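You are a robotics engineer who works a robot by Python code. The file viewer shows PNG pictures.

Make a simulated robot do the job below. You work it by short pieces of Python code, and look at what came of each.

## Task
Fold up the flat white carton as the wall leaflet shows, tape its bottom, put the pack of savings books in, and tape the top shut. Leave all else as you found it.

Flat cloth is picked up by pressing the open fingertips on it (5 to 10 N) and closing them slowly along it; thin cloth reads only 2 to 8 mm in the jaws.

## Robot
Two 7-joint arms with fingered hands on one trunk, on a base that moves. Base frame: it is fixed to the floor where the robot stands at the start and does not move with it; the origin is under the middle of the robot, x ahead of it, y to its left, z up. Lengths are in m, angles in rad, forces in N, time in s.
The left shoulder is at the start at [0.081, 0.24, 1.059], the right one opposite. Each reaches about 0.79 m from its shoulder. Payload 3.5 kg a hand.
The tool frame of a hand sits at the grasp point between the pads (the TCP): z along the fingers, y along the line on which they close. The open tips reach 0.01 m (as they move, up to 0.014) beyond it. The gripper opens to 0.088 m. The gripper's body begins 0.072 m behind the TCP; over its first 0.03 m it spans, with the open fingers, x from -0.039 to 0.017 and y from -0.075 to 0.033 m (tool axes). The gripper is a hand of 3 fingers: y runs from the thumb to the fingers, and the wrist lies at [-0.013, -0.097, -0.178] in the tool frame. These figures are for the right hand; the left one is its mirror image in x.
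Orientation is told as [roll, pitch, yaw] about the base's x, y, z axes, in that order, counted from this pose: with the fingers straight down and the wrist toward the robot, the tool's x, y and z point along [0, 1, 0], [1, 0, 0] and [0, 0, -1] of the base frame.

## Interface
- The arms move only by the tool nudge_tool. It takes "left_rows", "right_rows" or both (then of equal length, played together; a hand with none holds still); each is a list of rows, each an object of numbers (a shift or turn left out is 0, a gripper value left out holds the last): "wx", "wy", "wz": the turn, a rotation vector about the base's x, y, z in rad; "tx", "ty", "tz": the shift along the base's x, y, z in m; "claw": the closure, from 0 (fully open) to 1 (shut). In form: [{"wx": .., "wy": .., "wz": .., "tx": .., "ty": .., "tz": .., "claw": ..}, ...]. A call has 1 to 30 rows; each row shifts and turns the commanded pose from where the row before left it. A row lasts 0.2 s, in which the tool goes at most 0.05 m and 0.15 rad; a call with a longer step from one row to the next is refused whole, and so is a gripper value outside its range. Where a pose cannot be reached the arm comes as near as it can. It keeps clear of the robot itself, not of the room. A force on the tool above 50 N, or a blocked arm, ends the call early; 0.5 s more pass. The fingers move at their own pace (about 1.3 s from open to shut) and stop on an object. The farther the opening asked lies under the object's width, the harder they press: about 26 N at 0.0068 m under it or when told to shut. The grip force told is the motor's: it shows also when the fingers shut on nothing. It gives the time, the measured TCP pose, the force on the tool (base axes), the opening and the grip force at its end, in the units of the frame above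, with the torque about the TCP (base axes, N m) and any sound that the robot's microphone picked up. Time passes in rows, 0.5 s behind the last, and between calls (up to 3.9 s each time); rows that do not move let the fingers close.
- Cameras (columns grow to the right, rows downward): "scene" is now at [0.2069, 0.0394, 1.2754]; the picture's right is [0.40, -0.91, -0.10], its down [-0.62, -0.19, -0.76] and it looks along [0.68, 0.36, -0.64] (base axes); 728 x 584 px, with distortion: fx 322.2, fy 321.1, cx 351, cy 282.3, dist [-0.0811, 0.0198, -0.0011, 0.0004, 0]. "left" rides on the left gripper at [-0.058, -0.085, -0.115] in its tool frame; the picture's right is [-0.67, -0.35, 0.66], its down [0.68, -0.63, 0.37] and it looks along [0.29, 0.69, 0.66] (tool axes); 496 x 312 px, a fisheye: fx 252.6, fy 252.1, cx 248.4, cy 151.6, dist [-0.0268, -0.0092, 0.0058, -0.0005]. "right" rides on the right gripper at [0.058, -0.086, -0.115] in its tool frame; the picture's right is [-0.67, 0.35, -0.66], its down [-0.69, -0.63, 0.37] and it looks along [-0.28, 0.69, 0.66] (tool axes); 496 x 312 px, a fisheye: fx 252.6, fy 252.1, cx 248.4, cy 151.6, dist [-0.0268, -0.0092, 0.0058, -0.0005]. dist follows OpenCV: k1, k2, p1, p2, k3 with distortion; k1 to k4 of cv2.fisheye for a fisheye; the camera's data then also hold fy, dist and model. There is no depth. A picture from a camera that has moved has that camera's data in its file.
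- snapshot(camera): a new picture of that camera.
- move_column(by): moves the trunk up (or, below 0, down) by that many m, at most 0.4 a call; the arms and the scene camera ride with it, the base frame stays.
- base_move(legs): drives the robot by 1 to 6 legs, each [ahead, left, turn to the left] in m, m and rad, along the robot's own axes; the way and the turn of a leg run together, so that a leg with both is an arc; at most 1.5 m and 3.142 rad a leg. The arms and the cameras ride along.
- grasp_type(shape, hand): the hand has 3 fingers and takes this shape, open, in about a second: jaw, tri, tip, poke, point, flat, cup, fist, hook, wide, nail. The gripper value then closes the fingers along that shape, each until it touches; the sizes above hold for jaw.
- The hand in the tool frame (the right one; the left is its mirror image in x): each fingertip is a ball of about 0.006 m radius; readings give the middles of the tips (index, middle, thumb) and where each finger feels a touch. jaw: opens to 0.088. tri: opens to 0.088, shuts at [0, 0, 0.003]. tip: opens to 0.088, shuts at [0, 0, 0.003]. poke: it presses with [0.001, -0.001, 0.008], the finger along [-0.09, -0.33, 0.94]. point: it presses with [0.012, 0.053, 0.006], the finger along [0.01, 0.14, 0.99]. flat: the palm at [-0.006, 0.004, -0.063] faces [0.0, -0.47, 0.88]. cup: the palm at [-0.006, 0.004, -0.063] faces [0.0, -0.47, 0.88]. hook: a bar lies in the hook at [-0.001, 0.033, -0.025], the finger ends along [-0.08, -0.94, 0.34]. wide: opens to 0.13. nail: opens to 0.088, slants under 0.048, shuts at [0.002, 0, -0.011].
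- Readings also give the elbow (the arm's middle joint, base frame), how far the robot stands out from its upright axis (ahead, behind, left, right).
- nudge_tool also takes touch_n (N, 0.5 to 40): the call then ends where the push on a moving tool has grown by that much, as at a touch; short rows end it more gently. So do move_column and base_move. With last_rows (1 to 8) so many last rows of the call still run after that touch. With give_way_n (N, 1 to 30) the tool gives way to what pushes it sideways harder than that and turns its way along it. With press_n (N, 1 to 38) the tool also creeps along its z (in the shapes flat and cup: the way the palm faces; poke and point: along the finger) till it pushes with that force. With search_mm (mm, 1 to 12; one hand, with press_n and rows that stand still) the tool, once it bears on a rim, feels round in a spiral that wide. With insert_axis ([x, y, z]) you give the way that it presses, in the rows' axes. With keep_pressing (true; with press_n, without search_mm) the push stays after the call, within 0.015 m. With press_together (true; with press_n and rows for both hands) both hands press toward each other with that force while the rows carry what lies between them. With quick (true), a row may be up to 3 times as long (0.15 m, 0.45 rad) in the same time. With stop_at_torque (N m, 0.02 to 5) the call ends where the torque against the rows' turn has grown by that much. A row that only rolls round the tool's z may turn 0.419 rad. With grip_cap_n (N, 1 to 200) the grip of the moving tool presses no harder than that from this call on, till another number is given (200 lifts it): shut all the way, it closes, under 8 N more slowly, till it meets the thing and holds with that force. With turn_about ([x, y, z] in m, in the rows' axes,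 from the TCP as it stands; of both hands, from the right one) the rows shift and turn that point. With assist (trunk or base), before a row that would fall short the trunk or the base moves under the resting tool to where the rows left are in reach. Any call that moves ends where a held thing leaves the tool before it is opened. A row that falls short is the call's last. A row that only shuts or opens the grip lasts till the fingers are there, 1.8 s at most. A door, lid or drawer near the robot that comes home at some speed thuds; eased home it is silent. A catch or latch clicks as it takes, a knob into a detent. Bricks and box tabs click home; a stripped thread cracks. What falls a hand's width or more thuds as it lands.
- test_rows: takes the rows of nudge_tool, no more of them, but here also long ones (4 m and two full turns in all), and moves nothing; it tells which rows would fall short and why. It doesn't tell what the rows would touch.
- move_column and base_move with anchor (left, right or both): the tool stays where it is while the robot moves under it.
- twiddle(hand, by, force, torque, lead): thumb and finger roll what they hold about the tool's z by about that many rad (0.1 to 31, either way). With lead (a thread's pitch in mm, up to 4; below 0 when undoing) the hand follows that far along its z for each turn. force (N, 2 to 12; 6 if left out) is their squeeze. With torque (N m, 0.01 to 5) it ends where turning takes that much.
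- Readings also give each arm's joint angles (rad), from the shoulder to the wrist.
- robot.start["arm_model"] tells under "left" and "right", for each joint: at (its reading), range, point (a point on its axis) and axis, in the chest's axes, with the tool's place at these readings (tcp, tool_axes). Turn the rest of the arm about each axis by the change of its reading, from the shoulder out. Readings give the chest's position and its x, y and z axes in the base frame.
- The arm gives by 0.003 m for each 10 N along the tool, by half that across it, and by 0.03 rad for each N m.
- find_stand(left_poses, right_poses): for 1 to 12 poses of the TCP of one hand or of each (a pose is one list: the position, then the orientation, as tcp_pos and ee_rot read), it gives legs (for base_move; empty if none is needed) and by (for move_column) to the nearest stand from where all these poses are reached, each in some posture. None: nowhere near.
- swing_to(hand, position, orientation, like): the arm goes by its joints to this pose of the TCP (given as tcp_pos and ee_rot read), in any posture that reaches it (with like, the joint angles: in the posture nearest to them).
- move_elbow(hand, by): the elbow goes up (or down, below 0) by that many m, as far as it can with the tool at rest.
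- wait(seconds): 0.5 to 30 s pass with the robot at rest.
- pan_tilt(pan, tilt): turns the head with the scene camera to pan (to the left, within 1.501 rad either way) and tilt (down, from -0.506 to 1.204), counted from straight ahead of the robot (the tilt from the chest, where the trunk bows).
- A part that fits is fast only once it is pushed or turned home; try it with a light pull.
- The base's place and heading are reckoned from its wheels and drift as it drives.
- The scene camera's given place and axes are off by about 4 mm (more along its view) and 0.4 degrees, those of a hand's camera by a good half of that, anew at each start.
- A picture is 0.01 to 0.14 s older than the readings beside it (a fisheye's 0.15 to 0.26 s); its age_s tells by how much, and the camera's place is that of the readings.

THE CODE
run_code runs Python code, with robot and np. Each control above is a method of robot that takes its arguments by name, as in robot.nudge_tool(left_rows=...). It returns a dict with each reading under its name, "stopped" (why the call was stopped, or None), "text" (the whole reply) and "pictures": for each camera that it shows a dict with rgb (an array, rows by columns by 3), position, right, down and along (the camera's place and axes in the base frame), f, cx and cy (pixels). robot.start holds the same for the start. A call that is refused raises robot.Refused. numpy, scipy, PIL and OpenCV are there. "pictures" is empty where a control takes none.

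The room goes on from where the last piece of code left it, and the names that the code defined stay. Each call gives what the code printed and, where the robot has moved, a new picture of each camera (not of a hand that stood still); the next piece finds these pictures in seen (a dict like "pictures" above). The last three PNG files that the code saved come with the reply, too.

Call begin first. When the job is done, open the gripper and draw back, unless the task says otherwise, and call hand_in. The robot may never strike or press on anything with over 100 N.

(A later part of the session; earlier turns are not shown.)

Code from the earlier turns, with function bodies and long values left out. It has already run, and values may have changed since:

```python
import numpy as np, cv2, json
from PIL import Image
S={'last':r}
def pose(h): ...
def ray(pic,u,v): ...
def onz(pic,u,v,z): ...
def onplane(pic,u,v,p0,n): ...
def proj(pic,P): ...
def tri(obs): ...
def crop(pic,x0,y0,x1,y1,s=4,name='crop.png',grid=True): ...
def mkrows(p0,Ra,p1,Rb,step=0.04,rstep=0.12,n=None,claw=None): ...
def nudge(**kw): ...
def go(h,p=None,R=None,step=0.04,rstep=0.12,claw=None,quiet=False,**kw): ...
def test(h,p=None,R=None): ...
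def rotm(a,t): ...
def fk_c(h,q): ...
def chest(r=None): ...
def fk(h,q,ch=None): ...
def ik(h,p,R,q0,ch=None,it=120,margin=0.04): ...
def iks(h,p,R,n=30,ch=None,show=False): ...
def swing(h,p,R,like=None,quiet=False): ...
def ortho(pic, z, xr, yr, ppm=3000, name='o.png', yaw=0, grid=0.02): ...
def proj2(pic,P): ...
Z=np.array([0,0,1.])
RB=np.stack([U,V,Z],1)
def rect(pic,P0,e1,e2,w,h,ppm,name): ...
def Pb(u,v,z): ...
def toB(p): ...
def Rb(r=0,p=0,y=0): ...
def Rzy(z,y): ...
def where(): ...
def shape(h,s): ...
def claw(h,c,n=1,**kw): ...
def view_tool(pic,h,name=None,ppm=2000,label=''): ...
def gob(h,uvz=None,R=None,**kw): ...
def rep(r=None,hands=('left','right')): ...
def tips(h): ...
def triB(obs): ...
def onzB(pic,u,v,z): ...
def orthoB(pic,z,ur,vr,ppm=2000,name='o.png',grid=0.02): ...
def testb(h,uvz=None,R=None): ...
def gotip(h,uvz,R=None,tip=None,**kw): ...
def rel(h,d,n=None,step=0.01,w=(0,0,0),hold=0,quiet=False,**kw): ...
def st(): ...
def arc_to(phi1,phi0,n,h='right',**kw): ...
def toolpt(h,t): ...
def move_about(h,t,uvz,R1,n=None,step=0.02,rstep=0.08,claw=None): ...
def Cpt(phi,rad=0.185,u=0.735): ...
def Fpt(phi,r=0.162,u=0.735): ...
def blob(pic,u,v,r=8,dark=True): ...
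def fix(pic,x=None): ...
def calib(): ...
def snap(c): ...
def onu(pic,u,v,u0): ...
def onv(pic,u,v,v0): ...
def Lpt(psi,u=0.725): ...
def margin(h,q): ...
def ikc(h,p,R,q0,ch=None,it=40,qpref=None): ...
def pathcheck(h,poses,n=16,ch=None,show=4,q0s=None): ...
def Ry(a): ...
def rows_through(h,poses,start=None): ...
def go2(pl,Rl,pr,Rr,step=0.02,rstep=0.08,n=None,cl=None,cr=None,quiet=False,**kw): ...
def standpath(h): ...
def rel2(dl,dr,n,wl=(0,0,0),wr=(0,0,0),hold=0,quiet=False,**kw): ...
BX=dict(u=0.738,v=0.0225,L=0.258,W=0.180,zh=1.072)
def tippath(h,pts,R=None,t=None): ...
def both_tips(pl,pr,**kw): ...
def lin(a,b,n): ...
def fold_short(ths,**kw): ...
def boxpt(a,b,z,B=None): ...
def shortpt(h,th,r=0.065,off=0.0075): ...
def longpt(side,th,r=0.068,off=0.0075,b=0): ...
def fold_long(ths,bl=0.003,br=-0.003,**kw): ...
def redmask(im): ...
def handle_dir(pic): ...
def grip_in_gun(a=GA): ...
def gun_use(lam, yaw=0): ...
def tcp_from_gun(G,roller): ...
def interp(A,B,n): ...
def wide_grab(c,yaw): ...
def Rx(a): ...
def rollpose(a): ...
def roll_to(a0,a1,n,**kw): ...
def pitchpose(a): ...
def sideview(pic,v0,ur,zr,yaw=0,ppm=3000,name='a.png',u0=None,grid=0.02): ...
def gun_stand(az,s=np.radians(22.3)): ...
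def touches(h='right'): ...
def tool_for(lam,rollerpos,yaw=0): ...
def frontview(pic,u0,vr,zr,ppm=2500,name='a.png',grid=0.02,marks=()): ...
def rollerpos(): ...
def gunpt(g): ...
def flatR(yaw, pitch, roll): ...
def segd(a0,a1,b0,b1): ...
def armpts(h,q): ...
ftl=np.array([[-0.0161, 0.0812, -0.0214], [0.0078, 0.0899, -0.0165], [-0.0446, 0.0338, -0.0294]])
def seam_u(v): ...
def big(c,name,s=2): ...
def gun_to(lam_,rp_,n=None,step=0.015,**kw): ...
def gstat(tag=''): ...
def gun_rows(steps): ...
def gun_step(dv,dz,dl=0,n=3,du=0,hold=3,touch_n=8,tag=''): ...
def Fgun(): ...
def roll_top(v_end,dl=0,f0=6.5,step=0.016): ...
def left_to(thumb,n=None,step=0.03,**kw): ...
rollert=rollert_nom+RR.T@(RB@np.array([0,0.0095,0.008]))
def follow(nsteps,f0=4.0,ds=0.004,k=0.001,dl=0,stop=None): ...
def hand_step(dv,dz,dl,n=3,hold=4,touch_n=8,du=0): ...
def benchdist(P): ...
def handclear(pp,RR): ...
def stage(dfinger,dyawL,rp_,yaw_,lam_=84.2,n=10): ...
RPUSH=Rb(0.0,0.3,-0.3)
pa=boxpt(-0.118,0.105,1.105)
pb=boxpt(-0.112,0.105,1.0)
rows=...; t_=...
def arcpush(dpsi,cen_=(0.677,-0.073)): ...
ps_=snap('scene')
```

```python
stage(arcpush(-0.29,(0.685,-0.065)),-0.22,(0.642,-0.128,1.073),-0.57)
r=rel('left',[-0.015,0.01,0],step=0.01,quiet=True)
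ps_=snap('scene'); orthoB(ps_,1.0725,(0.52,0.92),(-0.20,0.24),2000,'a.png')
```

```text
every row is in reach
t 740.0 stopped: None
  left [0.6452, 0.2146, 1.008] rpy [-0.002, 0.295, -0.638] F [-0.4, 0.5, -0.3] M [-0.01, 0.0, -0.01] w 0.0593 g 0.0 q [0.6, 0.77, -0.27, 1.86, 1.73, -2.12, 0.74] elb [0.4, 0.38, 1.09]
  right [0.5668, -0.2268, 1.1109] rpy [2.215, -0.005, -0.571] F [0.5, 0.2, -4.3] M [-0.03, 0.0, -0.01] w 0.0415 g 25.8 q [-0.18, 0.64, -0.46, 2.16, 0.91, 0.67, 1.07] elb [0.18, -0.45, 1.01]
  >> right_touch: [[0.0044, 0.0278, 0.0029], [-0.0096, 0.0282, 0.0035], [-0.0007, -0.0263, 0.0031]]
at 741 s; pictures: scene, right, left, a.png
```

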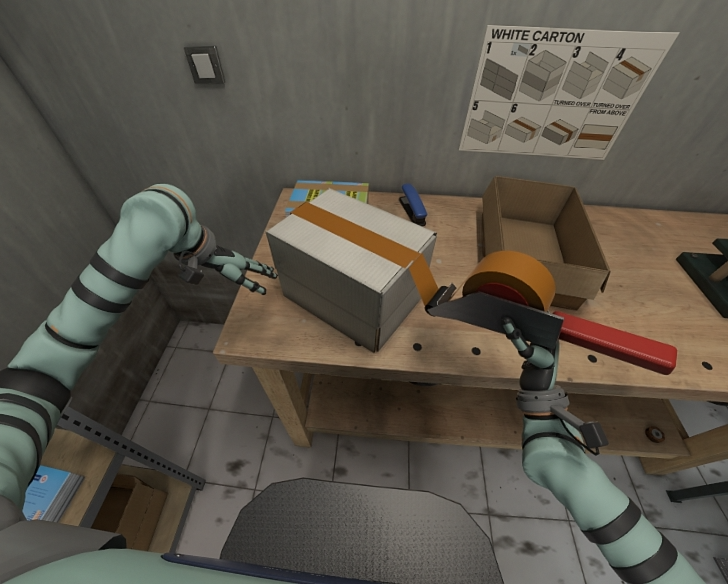

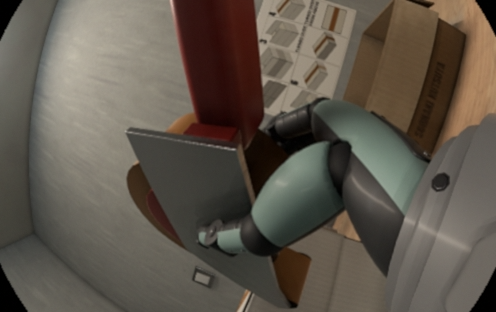

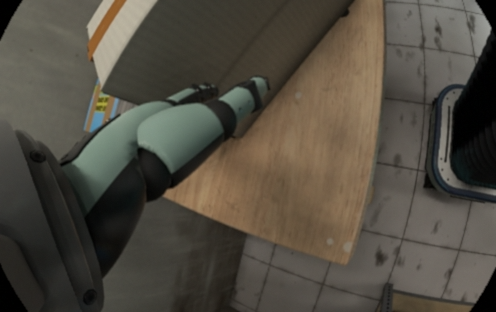

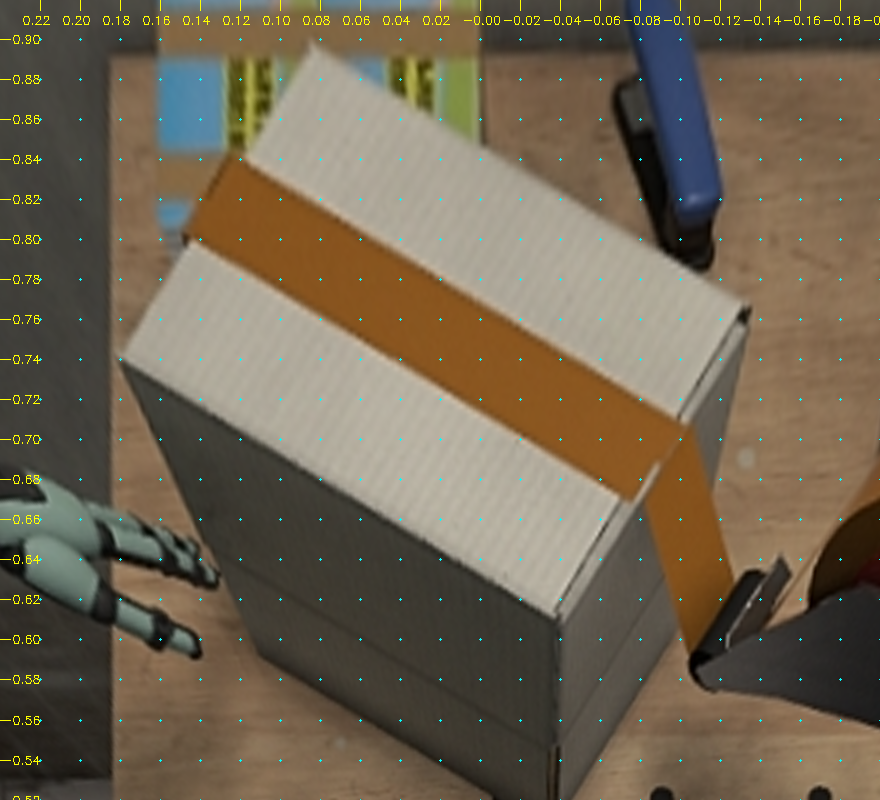

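```python
BX.update(u=0.753,v=0.022,yaw=-0.549)
r=rel('left',[-0.005,0.005,0.11],step=0.025,quiet=True)
Rt_=Rb(-0.27,-0.37,-0.5)
r=left_to(boxpt(-0.035,0.03,1.11)); rep(r,('left',))
r=left_to(boxpt(-0.035,0.03,1.076),step=0.004,touch_n=4,hold=2); gstat(); print(np.round(tips('left'),4),touches('left'))
r=rel('left',[-0.02,0,0],step=0.004,touch_n=8,hold=2,quiet=True); gstat()
ps_=snap('scene'); orthoB(ps_,1.0725,(0.52,0.92),(-0.20,0.24),2000,'a.png')
```

```text
t 744.9 stopped: None
  left [0.7437, 0.1021, 1.0619] rpy [-0.274, -0.371, -0.499] F [0.3, 1.0, 0.1] M [0.0, 0.01, -0.01] w 0.0593 g 0.2 q [0.57, 0.33, 0.01, 1.77, 1.3, -1.53, 0.36] elb [0.41, 0.28, 1.02]
  >> right_touch: [[0.0051, 0.0276, 0.0032], [-0.0088, 0.0278, 0.0031], [-0.0006, -0.026, 0.0032]]
 t 747.8 roller [ 0.6408 -0.1287  1.0735] lam 83.4 Fgun [0.  0.4 0.3] M [-0.03 -0.01  0.  ] FL [-0.3  0.3  4. ] w 0.0413 | stopped in row 12 (left hand): the force on the tool changed by as much as was asked; the commanded pose now lies on the row's line, as far along as the tool got
[[0.7951 0.0646 1.0832]
 [0.8156 0.0781 1.0785]
 [0.7378 0.0658 1.0786]] ['left_touch: [-, [0.0087, 0.0906, -0.0158], [-0.0455, 0.0328, -0.0233]]']
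 t 749.6 roller [ 0.6408 -0.1284  1.0736] lam 83.4 Fgun [ 0.1  0.  -0.1] M [0.   0.02 0.01] FL [1.4 0.4 4.6] w 0.0413 | None
at 750 s; pictures: scene, left, a.png
```

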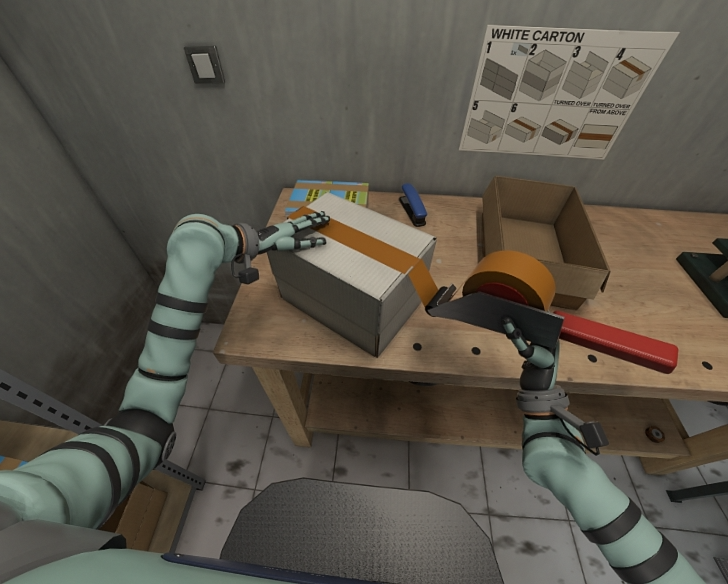

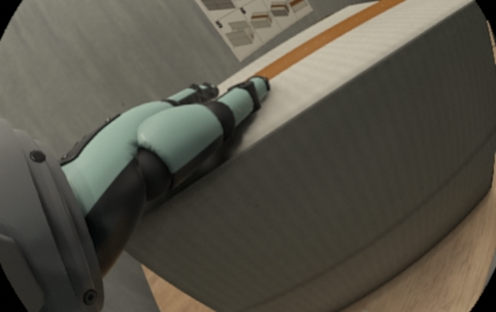

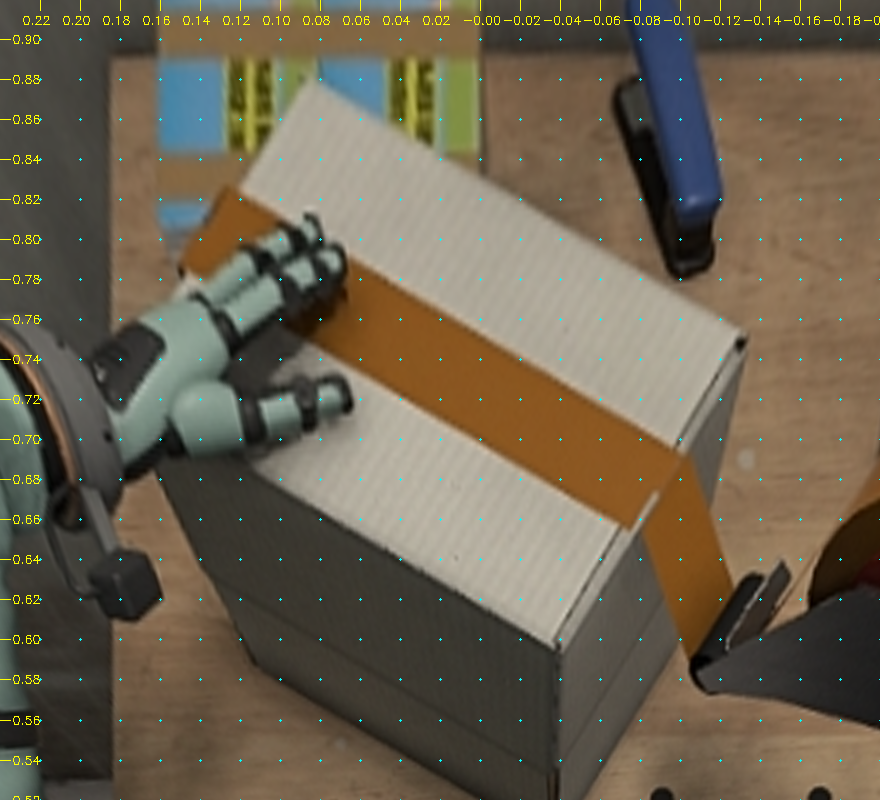

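```python
r=rel('left',[0.004,0,0],n=2,touch_n=8,hold=3,quiet=True); gstat()
for i in range(5):
    r=rel('left',[0,0,-0.002],n=2,touch_n=8,hold=3,quiet=True); gstat()
    if toB(r['left_mean force'])[2]>10.5: break
ps_=snap('scene'); orthoB(ps_,1.0725,(0.52,0.92),(-0.20,0.24),2000,'a.png'); orthoB(ps_,0.88,(0.52,0.92),(-0.20,0.24),2000,'b.png')
```

```text
t 750.9 roller [ 0.6406 -0.1287  1.0734] lam 83.4 Fgun [0.1 0.2 0.2] M [-0.02  0.02 -0.01] FL [-0.2  0.7  4.7] w 0.0413 | None
 t 752.1 roller [ 0.6414 -0.129   1.0759] lam 83.4 Fgun [-0.2  0.3 -0.3] M [-0.03  0.02  0.02] FL [0.1 0.6 7.5] w 0.0413 | None
 t 753.5 roller [ 0.6408 -0.1293  1.076 ] lam 83.4 Fgun [ 0.  -0.1  0.3] M [0. 0. 0.] FL [-0.4 -0.6 11.2] w 0.0413 | None
at 754 s; pictures: scene, left, a.png, b.png
```

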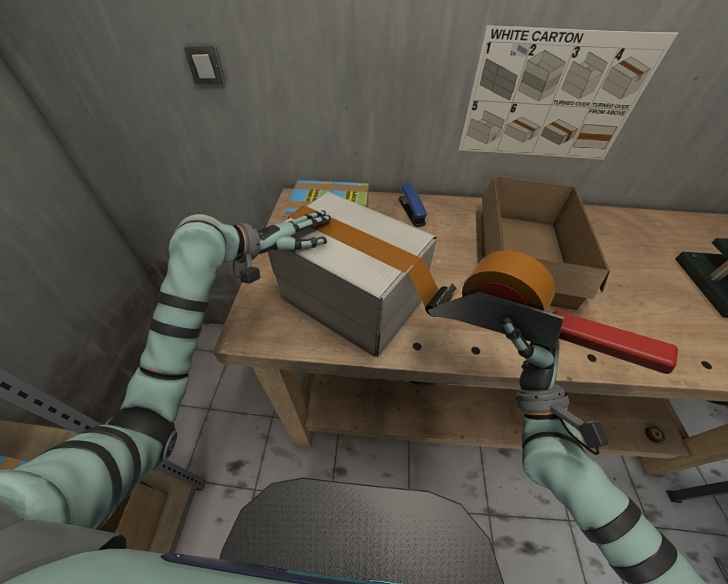

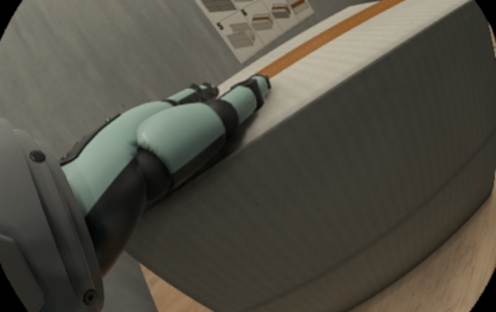

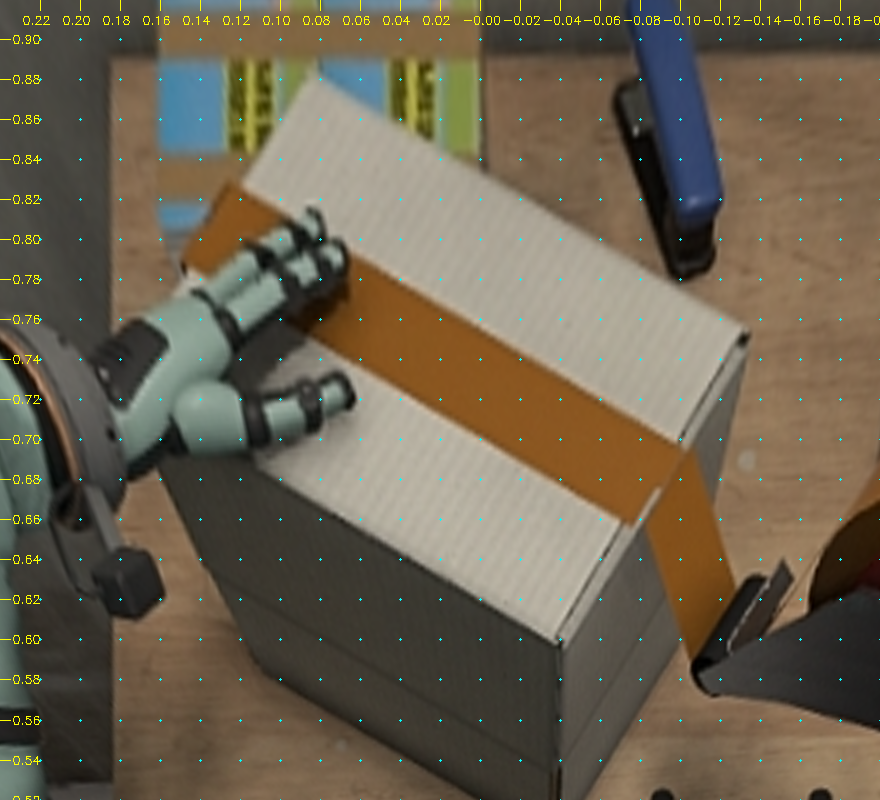

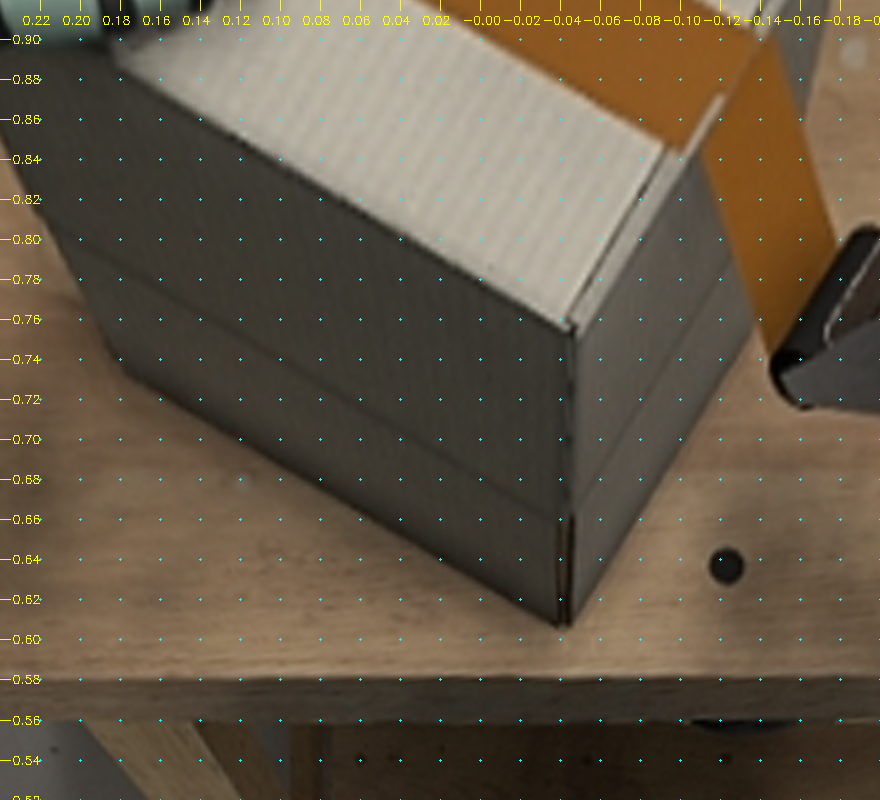

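```python
YAW=-0.535; E=np.array([0.6765,-0.0875]); DD=np.array([np.sin(YAW),-np.cos(YAW)]); AA=np.array([np.cos(YAW),np.sin(YAW)])
rollert_stop=rollert.copy()
def rt(ang): return np.array([-0.13*np.cos(np.radians(ang)),0.008,0.13*np.sin(np.radians(ang))])
rollert=rt(23)
def wallco(p_=None):
    p_=rollerpos() if p_ is None else p_; return np.round([(p_[:2]-E)@AA,(p_[:2]-E)@DD,p_[2]],4)
print('now',wallco())
qq=np.array(S['last']['right_joint angles'])
for lam_,z_ in [(100,1.06),(117,1.06),(117,1.03),(117,1.015)]:
    pp,RR=tool_for(lam_,np.r_[E+0.012*DD,z_],YAW)
    for k in range(4): qq,e=ikc('right',pp,RR,qq)
    P_=fk('right',qq)[2]; print(lam_,z_,'e%.3f'%e,np.round(qq,2).tolist(),'tcp',np.round(toB(pp),3),'wr',np.round(toB(P_[5]),3),'el',np.round(toB(P_[3]),3),[float(x) for x in handclear(pp,RR)])
pp,RR=tool_for(117,np.r_[E+0.045*DD,1.06],YAW)
rows=move_about('right',rollert,np.r_[E+0.045*DD,1.06],RR,step=0.015,rstep=0.05)
print(len(rows),robot.test_rows(right_rows=rows)['text'])
```

```text
now [-0.0099  0.0655  1.0479]
100 1.06 e0.000 [0.05, 0.5, -0.63, 1.84, 0.68, 1.02, 1.22] tcp [ 0.599 -0.202  1.093] wr [ 0.466 -0.237  0.944] el [ 0.24 -0.41  0.98] [0.147, 0.114, 0.086, 0.079, 0.167]
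117 1.06 e0.000 [0.15, 0.35, -0.7, 1.51, 0.42, 1.48, 1.35] tcp [ 0.597 -0.206  1.054] wr [ 0.488 -0.2    0.883] el [ 0.268 -0.365  0.966] [0.1, 0.064, 0.033, 0.04, 0.11]
117 1.03 e0.000 [0.17, 0.32, -0.72, 1.37, 0.35, 1.6, 1.36] tcp [ 0.597 -0.206  1.024] wr [ 0.488 -0.2    0.853] el [ 0.275 -0.356  0.965] [0.07, 0.034, 0.011, 0.039, 0.092]
117 1.015 e0.000 [0.18, 0.31, -0.73, 1.3, 0.32, 1.66, 1.37] tcp [ 0.597 -0.206  1.009] wr [ 0.488 -0.2    0.838] el [ 0.279 -0.35   0.965] [0.055, 0.019, 0.004, 0.039, 0.086]
12 every row is in reach
right fingertips at the last pose, as now bent (base frame): [[0.631, -0.177, 1.058], [0.637, -0.166, 1.053], [0.579, -0.148, 1.055]]
at 754 s; pictures: scene
```

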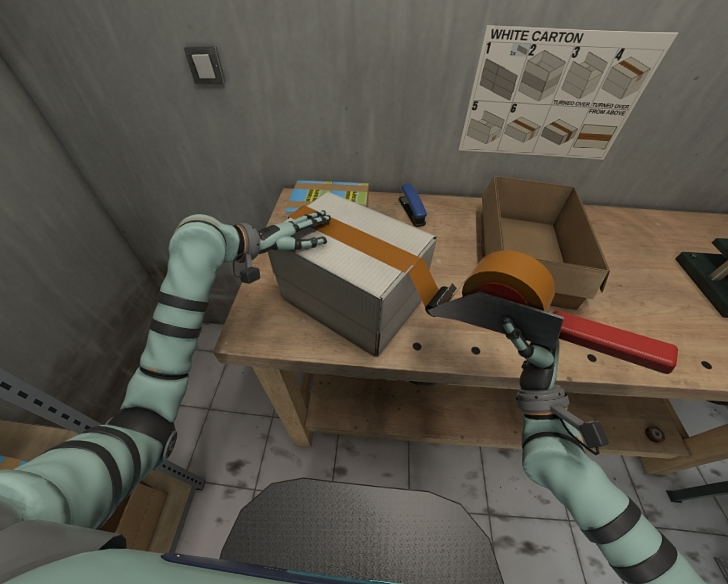

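```python
r=nudge(right_rows=rows+[{'tx':0.}]*2,touch_n=5); gstat(); print(wallco()); rep(r,('right',))
pr=big('right','a.png'); ps_=snap('scene'); crop(ps_,370,220,570,400,5,'b.png')
for nm,g in [('near',(0,0,-0.024)),('far',(0,0,0.024))]:
    print(nm,np.round(proj(ps_,Pb(*gunpt(g))),1),np.round(proj(pr,Pb(*gunpt(g))),1))
```

```text
t 757.3 roller [ 0.6549 -0.1243  1.0573] lam 120.3 Fgun [ 0.1  0.2 -0.2] M [ 0.02 -0.    0.03] FL [-1.3 -1.7 12.5] w 0.0414 | None
[1.0000e-04 4.2600e-02 1.0573e+00]
t 757.3 stopped: None
  right [0.5821, -0.2322, 1.0522] rpy [2.779, -0.002, -0.532] F [0.4, 0.1, -4.4] M [0.02, -0.0, 0.03] w 0.0414 g 25.9 q [0.06, 0.4, -0.64, 1.58, 0.39, 1.46, 1.41] elb [0.24, -0.38, 0.97]
  >> left_mean force: [-1.08, -1.88, 12.49]
  >> left_touch: [-, [0.0092, 0.0903, -0.0149], [-0.0473, 0.0343, -0.0221]]
  >> right_mean force: [0.09, 0.22, -4.34]
  >> right_touch: [[0.0041, 0.0285, 0.0031], [-0.0096, 0.0279, 0.0027], [0.0006, -0.0256, 0.0029]]
near [[425.9 290.4]] [[284.9 299.7]]
far [[438.9 273. ]] [[298.2 258.5]]
at 757 s; pictures: scene, right, a.png, b.png
```

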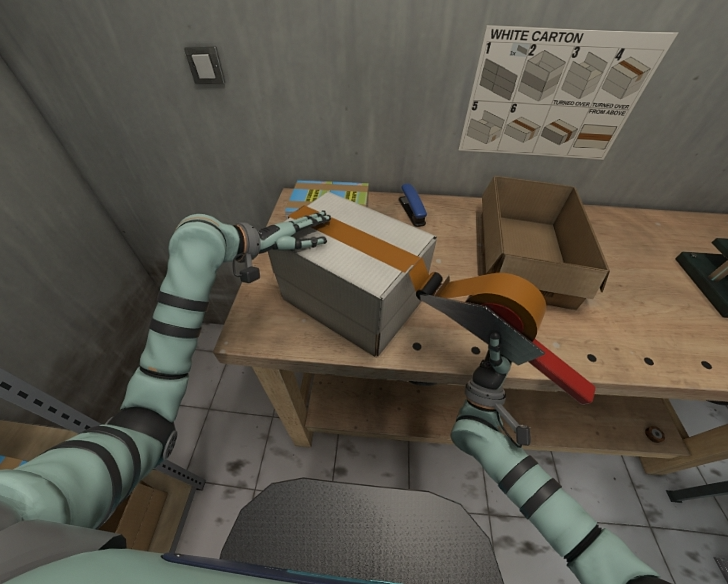

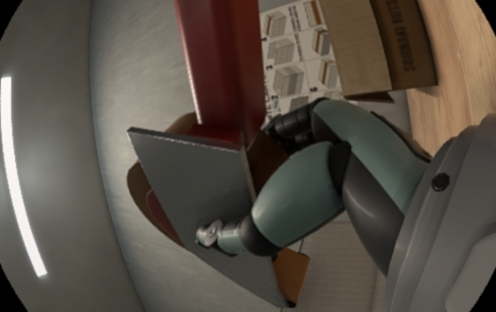

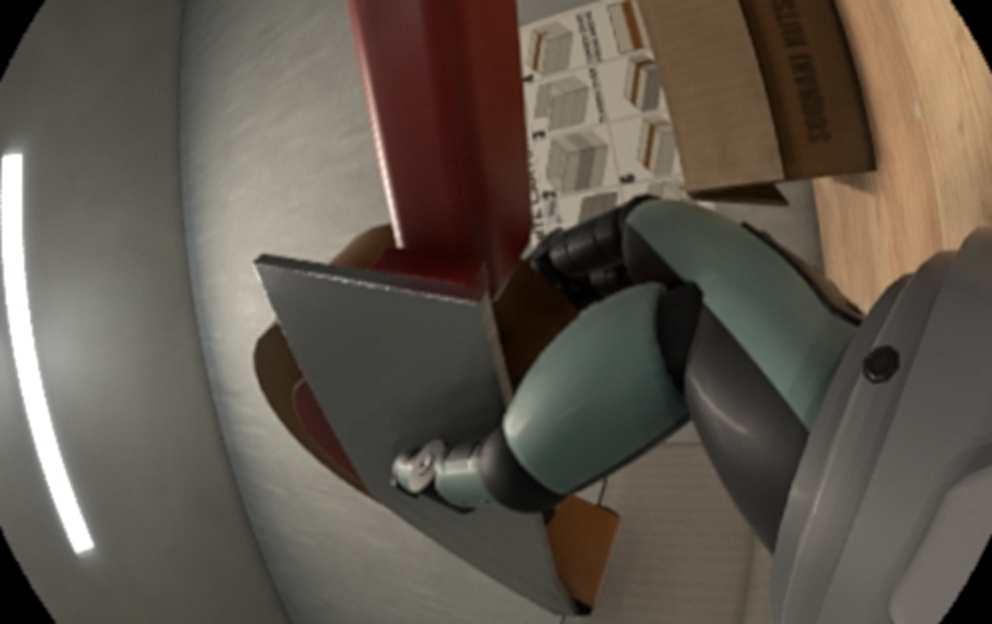

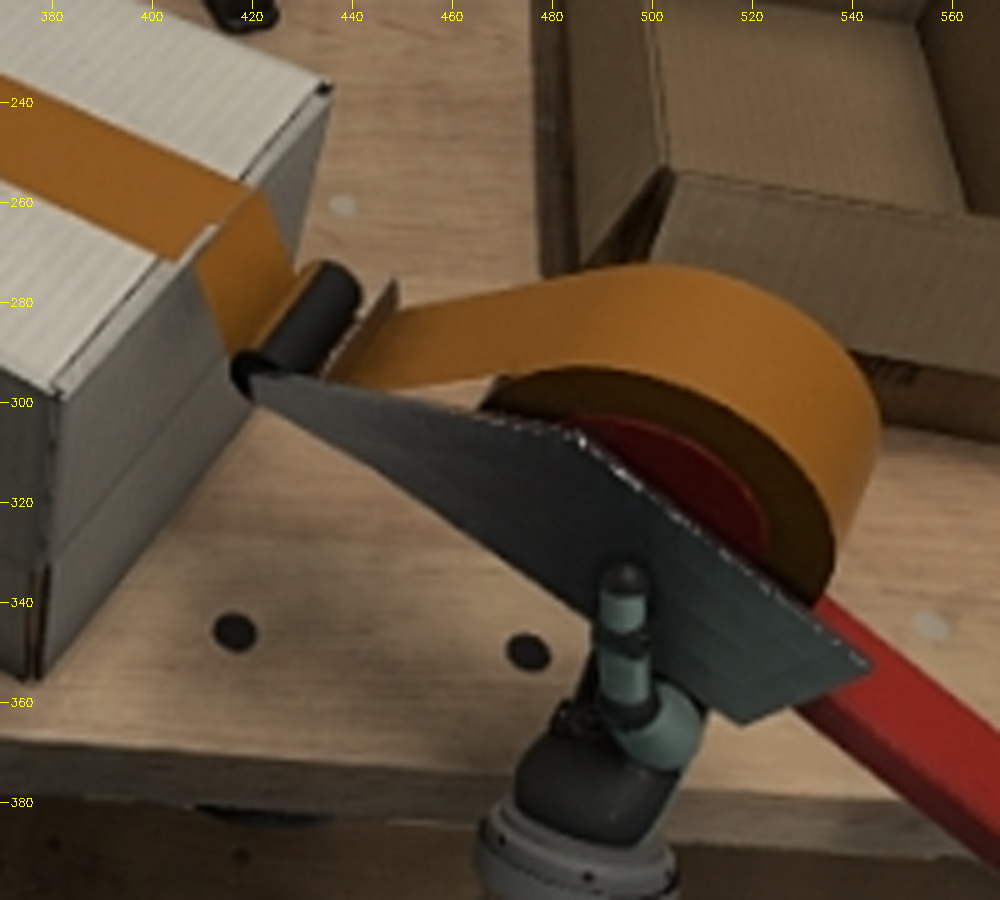

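```python
def wstat(tag=''):
    r_=S['last']; F=Fgun(); M=toB(r_['right_moment']); m=r_.get('left_mean force'); FL=toB(m if m is not None else r_['left_force'])
    tc=toB(pose('right')[0])
    print(tag,'t',r_['t'],'roller(a,d,z)',wallco(),'tcp z %.4f'%tc[2],'F(a,d,z)',np.round([F[:2]@AA,F[:2]@DD,F[2]],1),'M %.2f'%(M[:2]@AA),'FL',np.round([FL[:2]@AA,FL[:2]@DD,FL[2]],1),'|',(r_['stopped'] or '')[:40],[l for l in r_['text'].split('\n') if 'heard' in l])
    return F[:2]@DD
def wstep(dd,dz,dl=0,da=0,n=2,hold=4,touch_n=6):
    w_=np.r_[AA,0]*np.radians(dl)
    r_=rel('right',np.r_[dd*DD+da*AA,dz],n=n,w=w_,hold=hold,quiet=True,touch_n=touch_n); return wstat()
wstep(-0.018,0,n=5,touch_n=3)
for i in range(9):
    f=wstep(-0.003,0,touch_n=4)
    if f>3.6: break
pr=big('right','a.png'); ps_=snap('scene'); crop(ps_,350,220,550,400,5,'b.png')
```

```text
t 759.6 roller(a,d,z) [0.0017 0.0266 1.0584] tcp z 1.0533 F(a,d,z) [-0.2 -0.  -0.3] M 0.02 FL [-0.8  2.5 11. ] |  []
 t 761.3 roller(a,d,z) [1.0000e-04 2.2700e-02 1.0588e+00] tcp z 1.0535 F(a,d,z) [-0.3 -0.2 -0.1] M 0.04 FL [-0.4  3.7 11.8] |  []
 t 762.9 roller(a,d,z) [0.0014 0.0202 1.058 ] tcp z 1.0527 F(a,d,z) [ 0.1 -0.1 -0.2] M 0.00 FL [-0.5  3.4 11.4] |  []
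 t 764.6 roller(a,d,z) [0.0011 0.0158 1.0591] tcp z 1.0540 F(a,d,z) [ 0.1 -0.  -0.1] M 0.01 FL [-0.2  3.5 11.8] |  []
 t 766.1 roller(a,d,z) [9.0000e-04 1.4000e-02 1.0582e+00] tcp z 1.0529 F(a,d,z) [ 0.2  2.4 -0. ] M 0.00 FL [-0.8  2.3 11.1] |  []
 t 767.5 roller(a,d,z) [0.0016 0.0126 1.0573] tcp z 1.0520 F(a,d,z) [ 0.2  3.4 -0.2] M -0.00 FL [-1.   1.3 10.6] |  []
 t 769.2 roller(a,d,z) [0.0023 0.0089 1.0576] tcp z 1.0523 F(a,d,z) [0.5 4.9 0.1] M 0.01 FL [-0.8  0.  10.2] |  ['heard: rip']
at 769 s; pictures: scene, right, a.png, b.png
```

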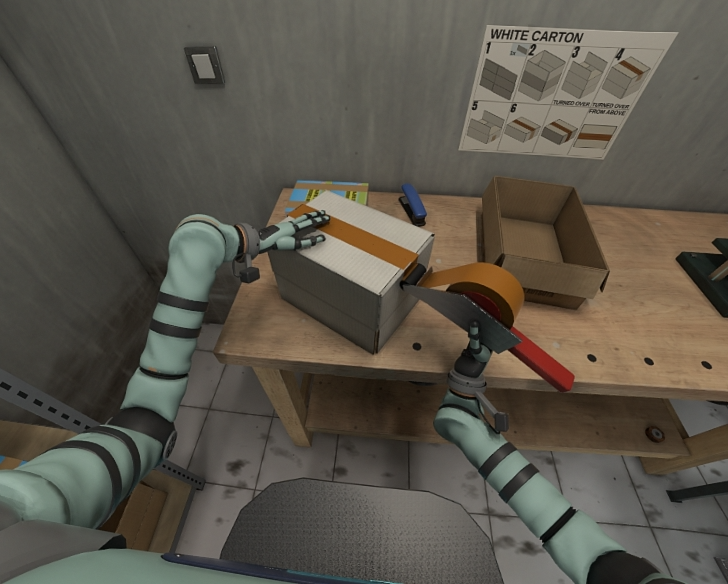

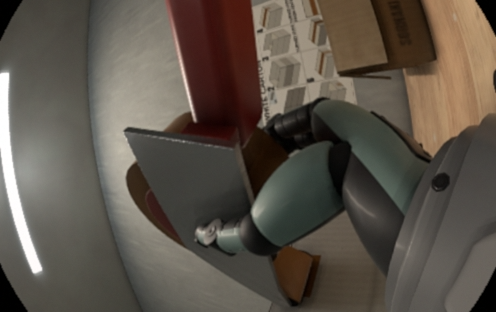

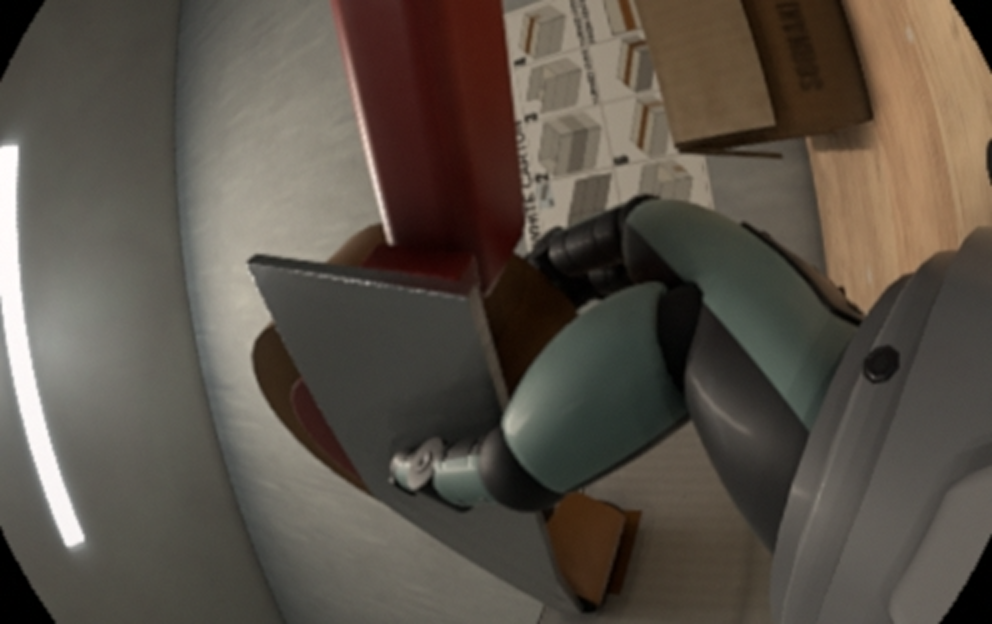

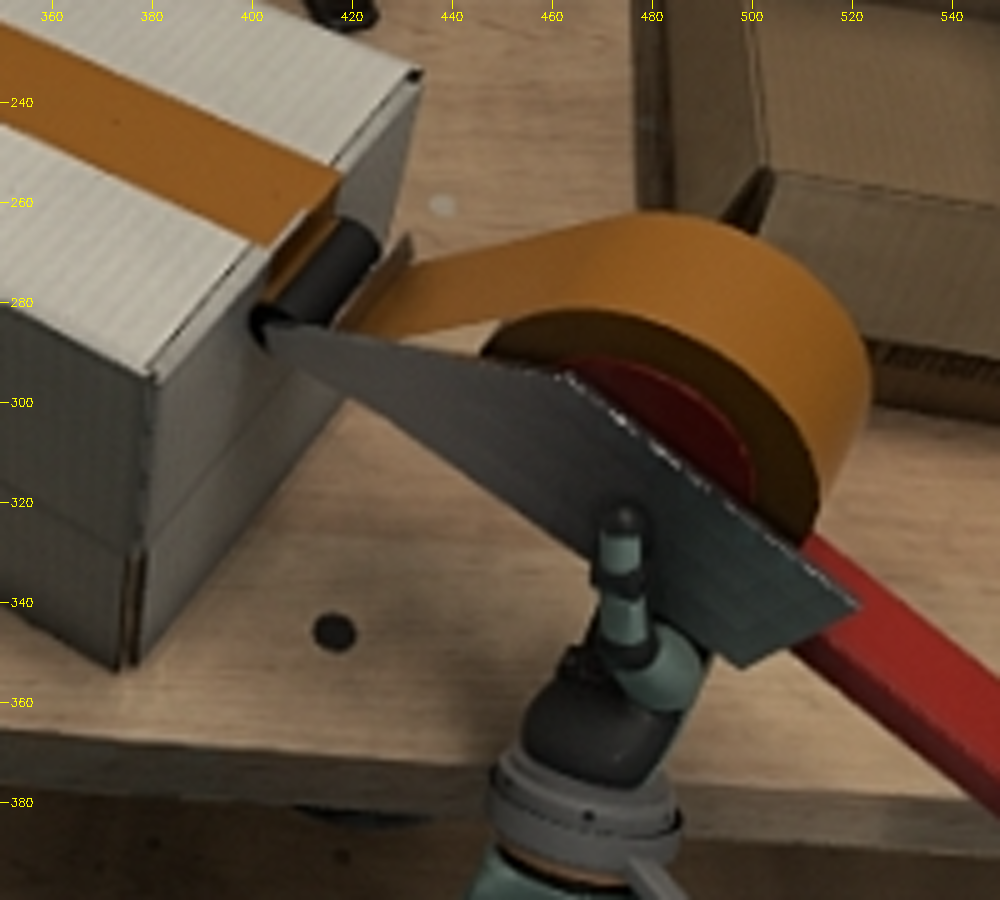

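```python
f=4.9
for i in range(4):
    f=wstep(np.clip((f-5.0)*0.001,-0.002,0.001),-0.0085,n=3,touch_n=6)
pr=big('right','a.png'); ps_=snap('scene'); crop(ps_,350,220,550,400,5,'b.png')
```

```text
t 770.8 roller(a,d,z) [0.0018 0.0106 1.0485] tcp z 1.0432 F(a,d,z) [0.1 3.8 0.2] M 0.05 FL [ 0.2 -0.9 10.4] |  []
 t 772.7 roller(a,d,z) [7.000e-04 9.400e-03 1.042e+00] tcp z 1.0365 F(a,d,z) [ 0.1  5.6 -0.3] M 0.09 FL [-0.  -1.4 10.4] |  []
 t 774.4 roller(a,d,z) [3.0000e-04 8.2000e-03 1.0341e+00] tcp z 1.0286 F(a,d,z) [0.1 4.  0.1] M 0.12 FL [ 1.  -1.9 11.2] |  []
 t 776.3 roller(a,d,z) [0.0017 0.0078 1.0256] tcp z 1.0196 F(a,d,z) [-0.1  5.1  0.2] M 0.18 FL [ 0.5 -1.7 10.6] |  []
at 776 s; pictures: scene, right, a.png, b.png
```

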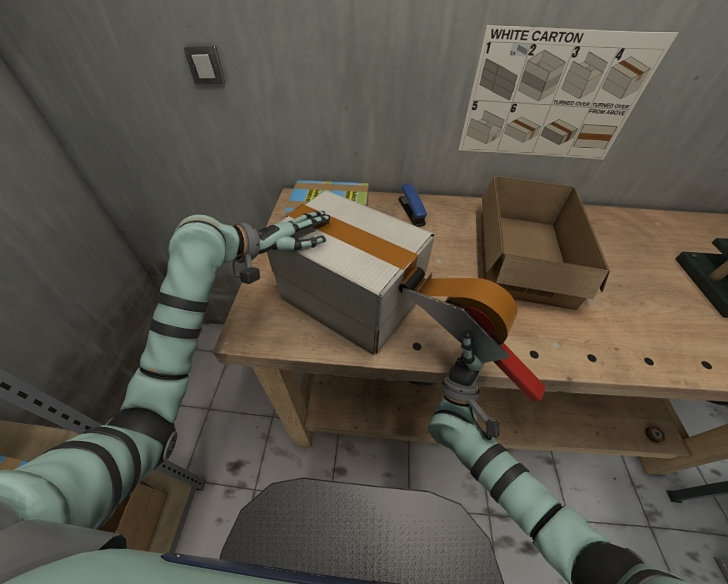

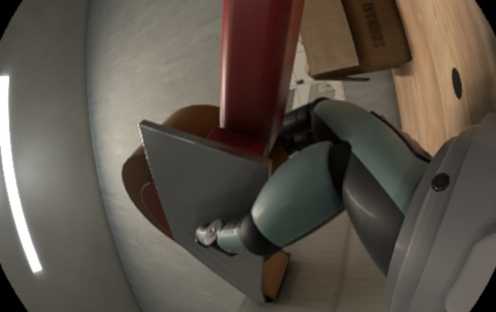

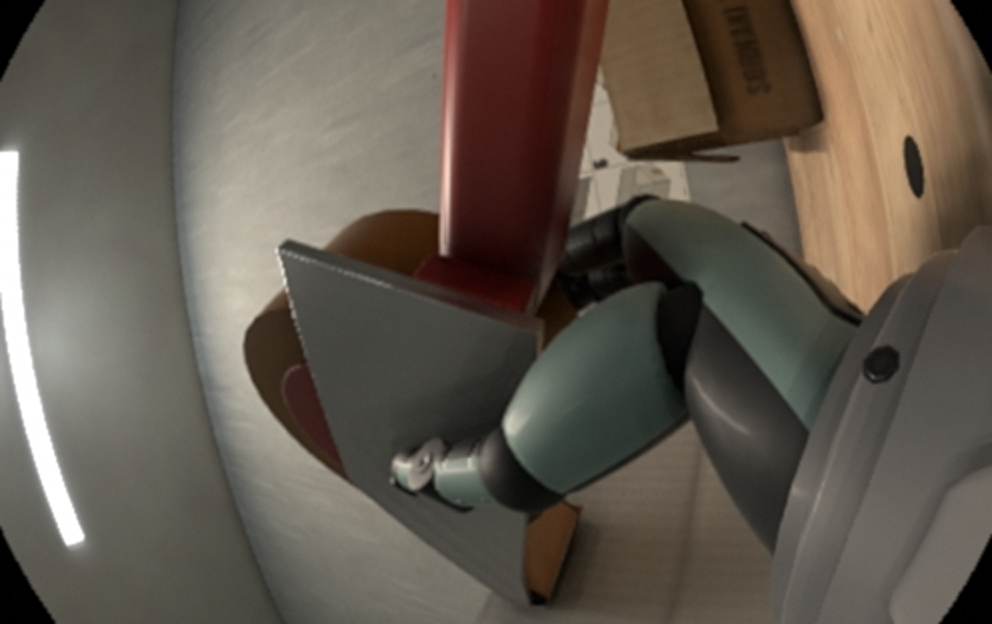

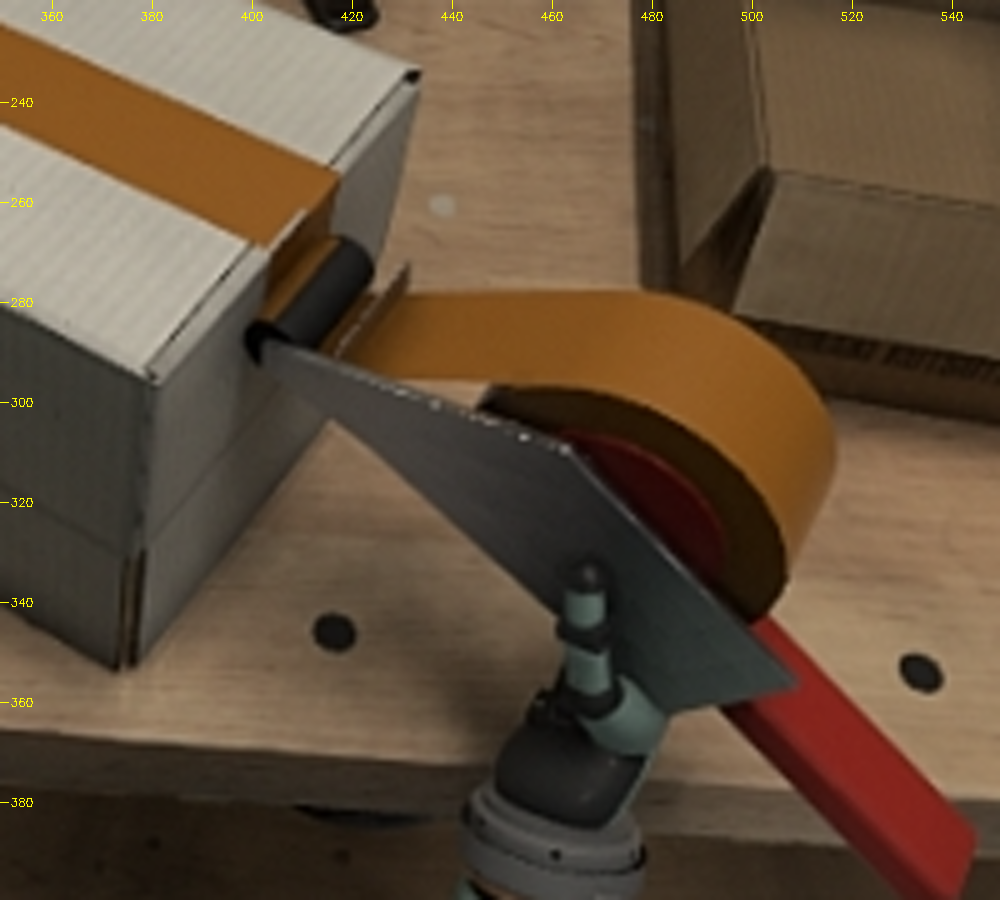

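```python
rollert=rt(33); f=wstat()
for i in range(3):
    f=wstep(np.clip((f-5.0)*0.001,-0.002,0.001)+0.001,-0.003,dl=-2.3,n=3,touch_n=6)
pr=big('right','a.png'); ps_=snap('scene'); crop(ps_,350,220,550,400,5,'b.png')
```

```text
t 776.3 roller(a,d,z) [0.0016 0.0108 1.048 ] tcp z 1.0196 F(a,d,z) [-0.1  5.1  0.2] M 0.18 FL [ 0.5 -1.7 10.6] |  []
 t 778.2 roller(a,d,z) [0.0014 0.0102 1.0398] tcp z 1.0161 F(a,d,z) [0.  4.9 0.5] M 0.20 FL [-0.9 -0.1 10.3] |  []
 t 780.1 roller(a,d,z) [0.0017 0.0126 1.0315] tcp z 1.0129 F(a,d,z) [0.4 3.8 0.4] M 0.11 FL [-0.6 -0.1 10.6] |  ['heard: rip']
 t 781.7 roller(a,d,z) [1.0000e-03 9.4000e-03 1.0224e+00] tcp z 1.0099 F(a,d,z) [0.1 4.7 0.5] M 0.08 FL [-0.7 -0.4 10.8] |  []
at 782 s; pictures: scene, right, left, a.png, b.png
```

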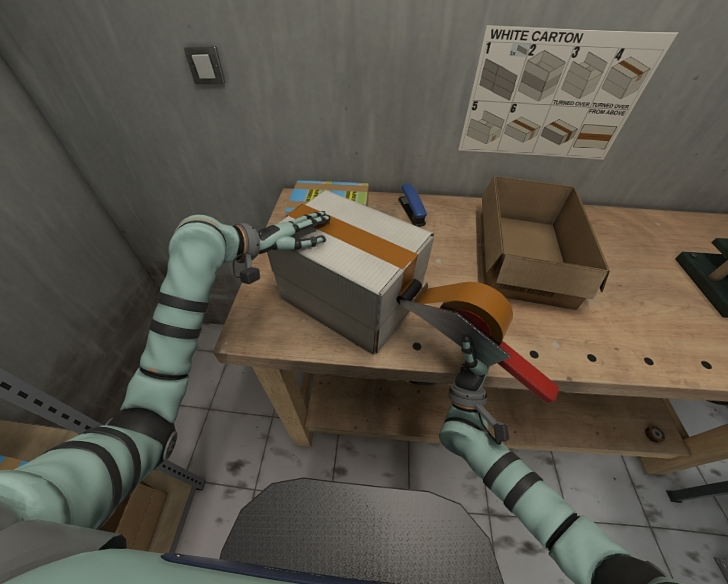

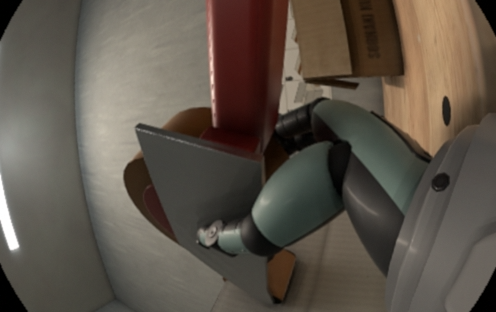

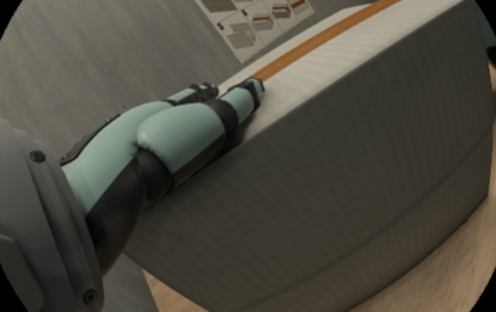

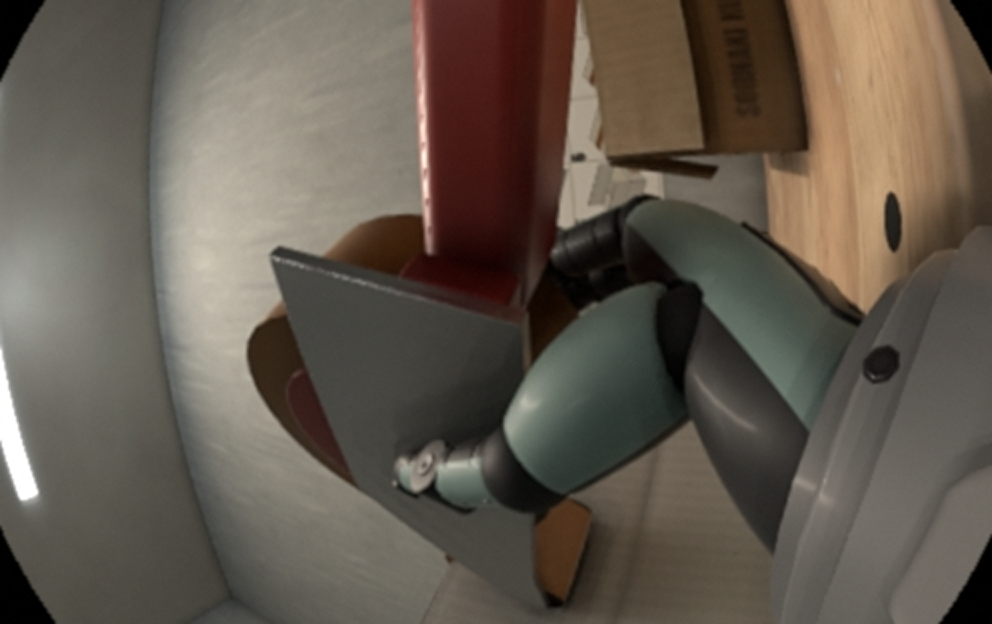

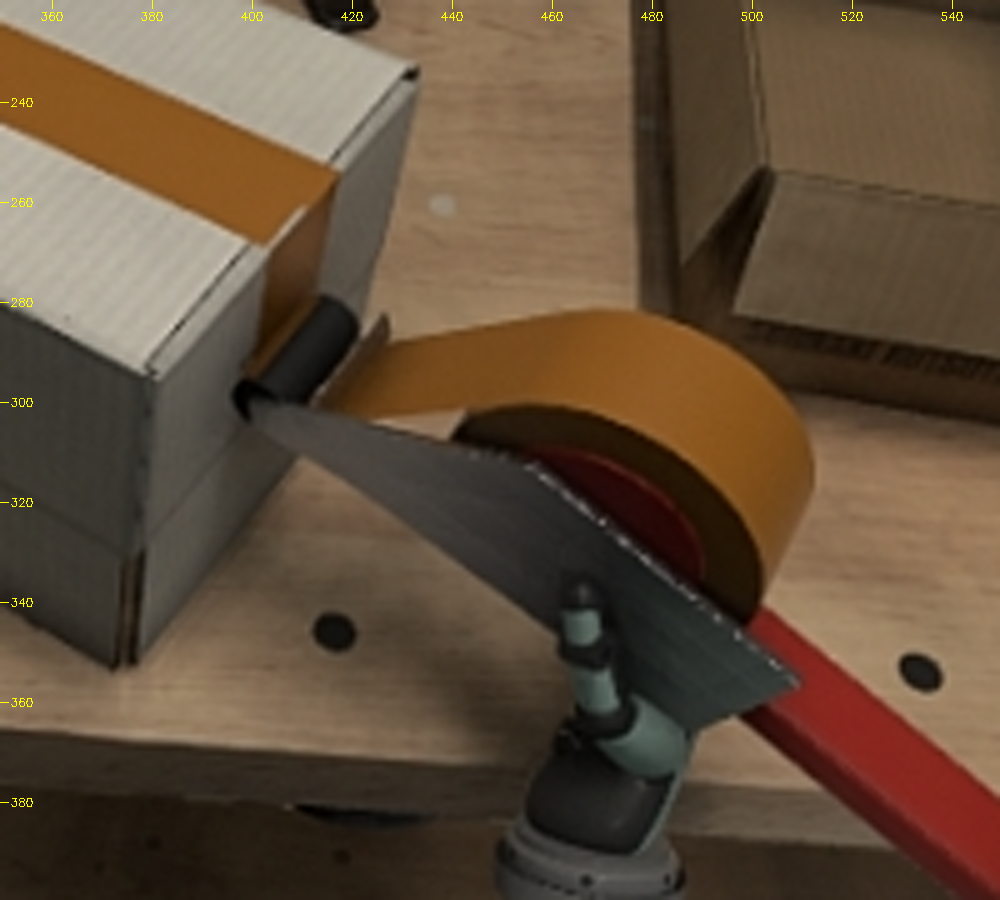

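```python
wstep(-0.0015,0.0,n=1)
wstep(0.012,0,n=4); wstep(0.02,0.003,n=4)
ps_=snap('scene'); crop(ps_,360,230,480,360,8,'b.png')
# wall view
im=rect(ps_,Pb(*np.r_[E-0.10*AA-0.003*DD,1.09]),RB@np.r_[AA,0],-Z,0.2,0.21,3000,None).copy()
for z_ in np.arange(0.89,1.09,0.01): cv2.putText(im,'%.2f'%z_,(2,int((1.09-z_)*3000)+4),0,0.4,(255,255,0),1); cv2.circle(im,(300,int((1.09-z_)*3000)),1,(0,255,255),-1)
Image.fromarray(im).save('a.png')
```

```text
t 782.9 roller(a,d,z) [9.0000e-04 8.8000e-03 1.0237e+00] tcp z 1.0109 F(a,d,z) [0.2 6.1 0.2] M 0.04 FL [-0.5 -0.8 10.2] |  []
 t 785.0 roller(a,d,z) [1.0000e-04 1.9200e-02 1.0226e+00] tcp z 1.0102 F(a,d,z) [-0.  -0.1 -0.1] M -0.03 FL [-0.2 -0.1 10.7] |  []
 t 786.9 roller(a,d,z) [0.0014 0.038  1.0255] tcp z 1.0131 F(a,d,z) [ 0.2 -0.1 -0.1] M -0.01 FL [-0.1  0.2 10.9] |  []
at 787 s; pictures: scene, right, b.png, a.png
```

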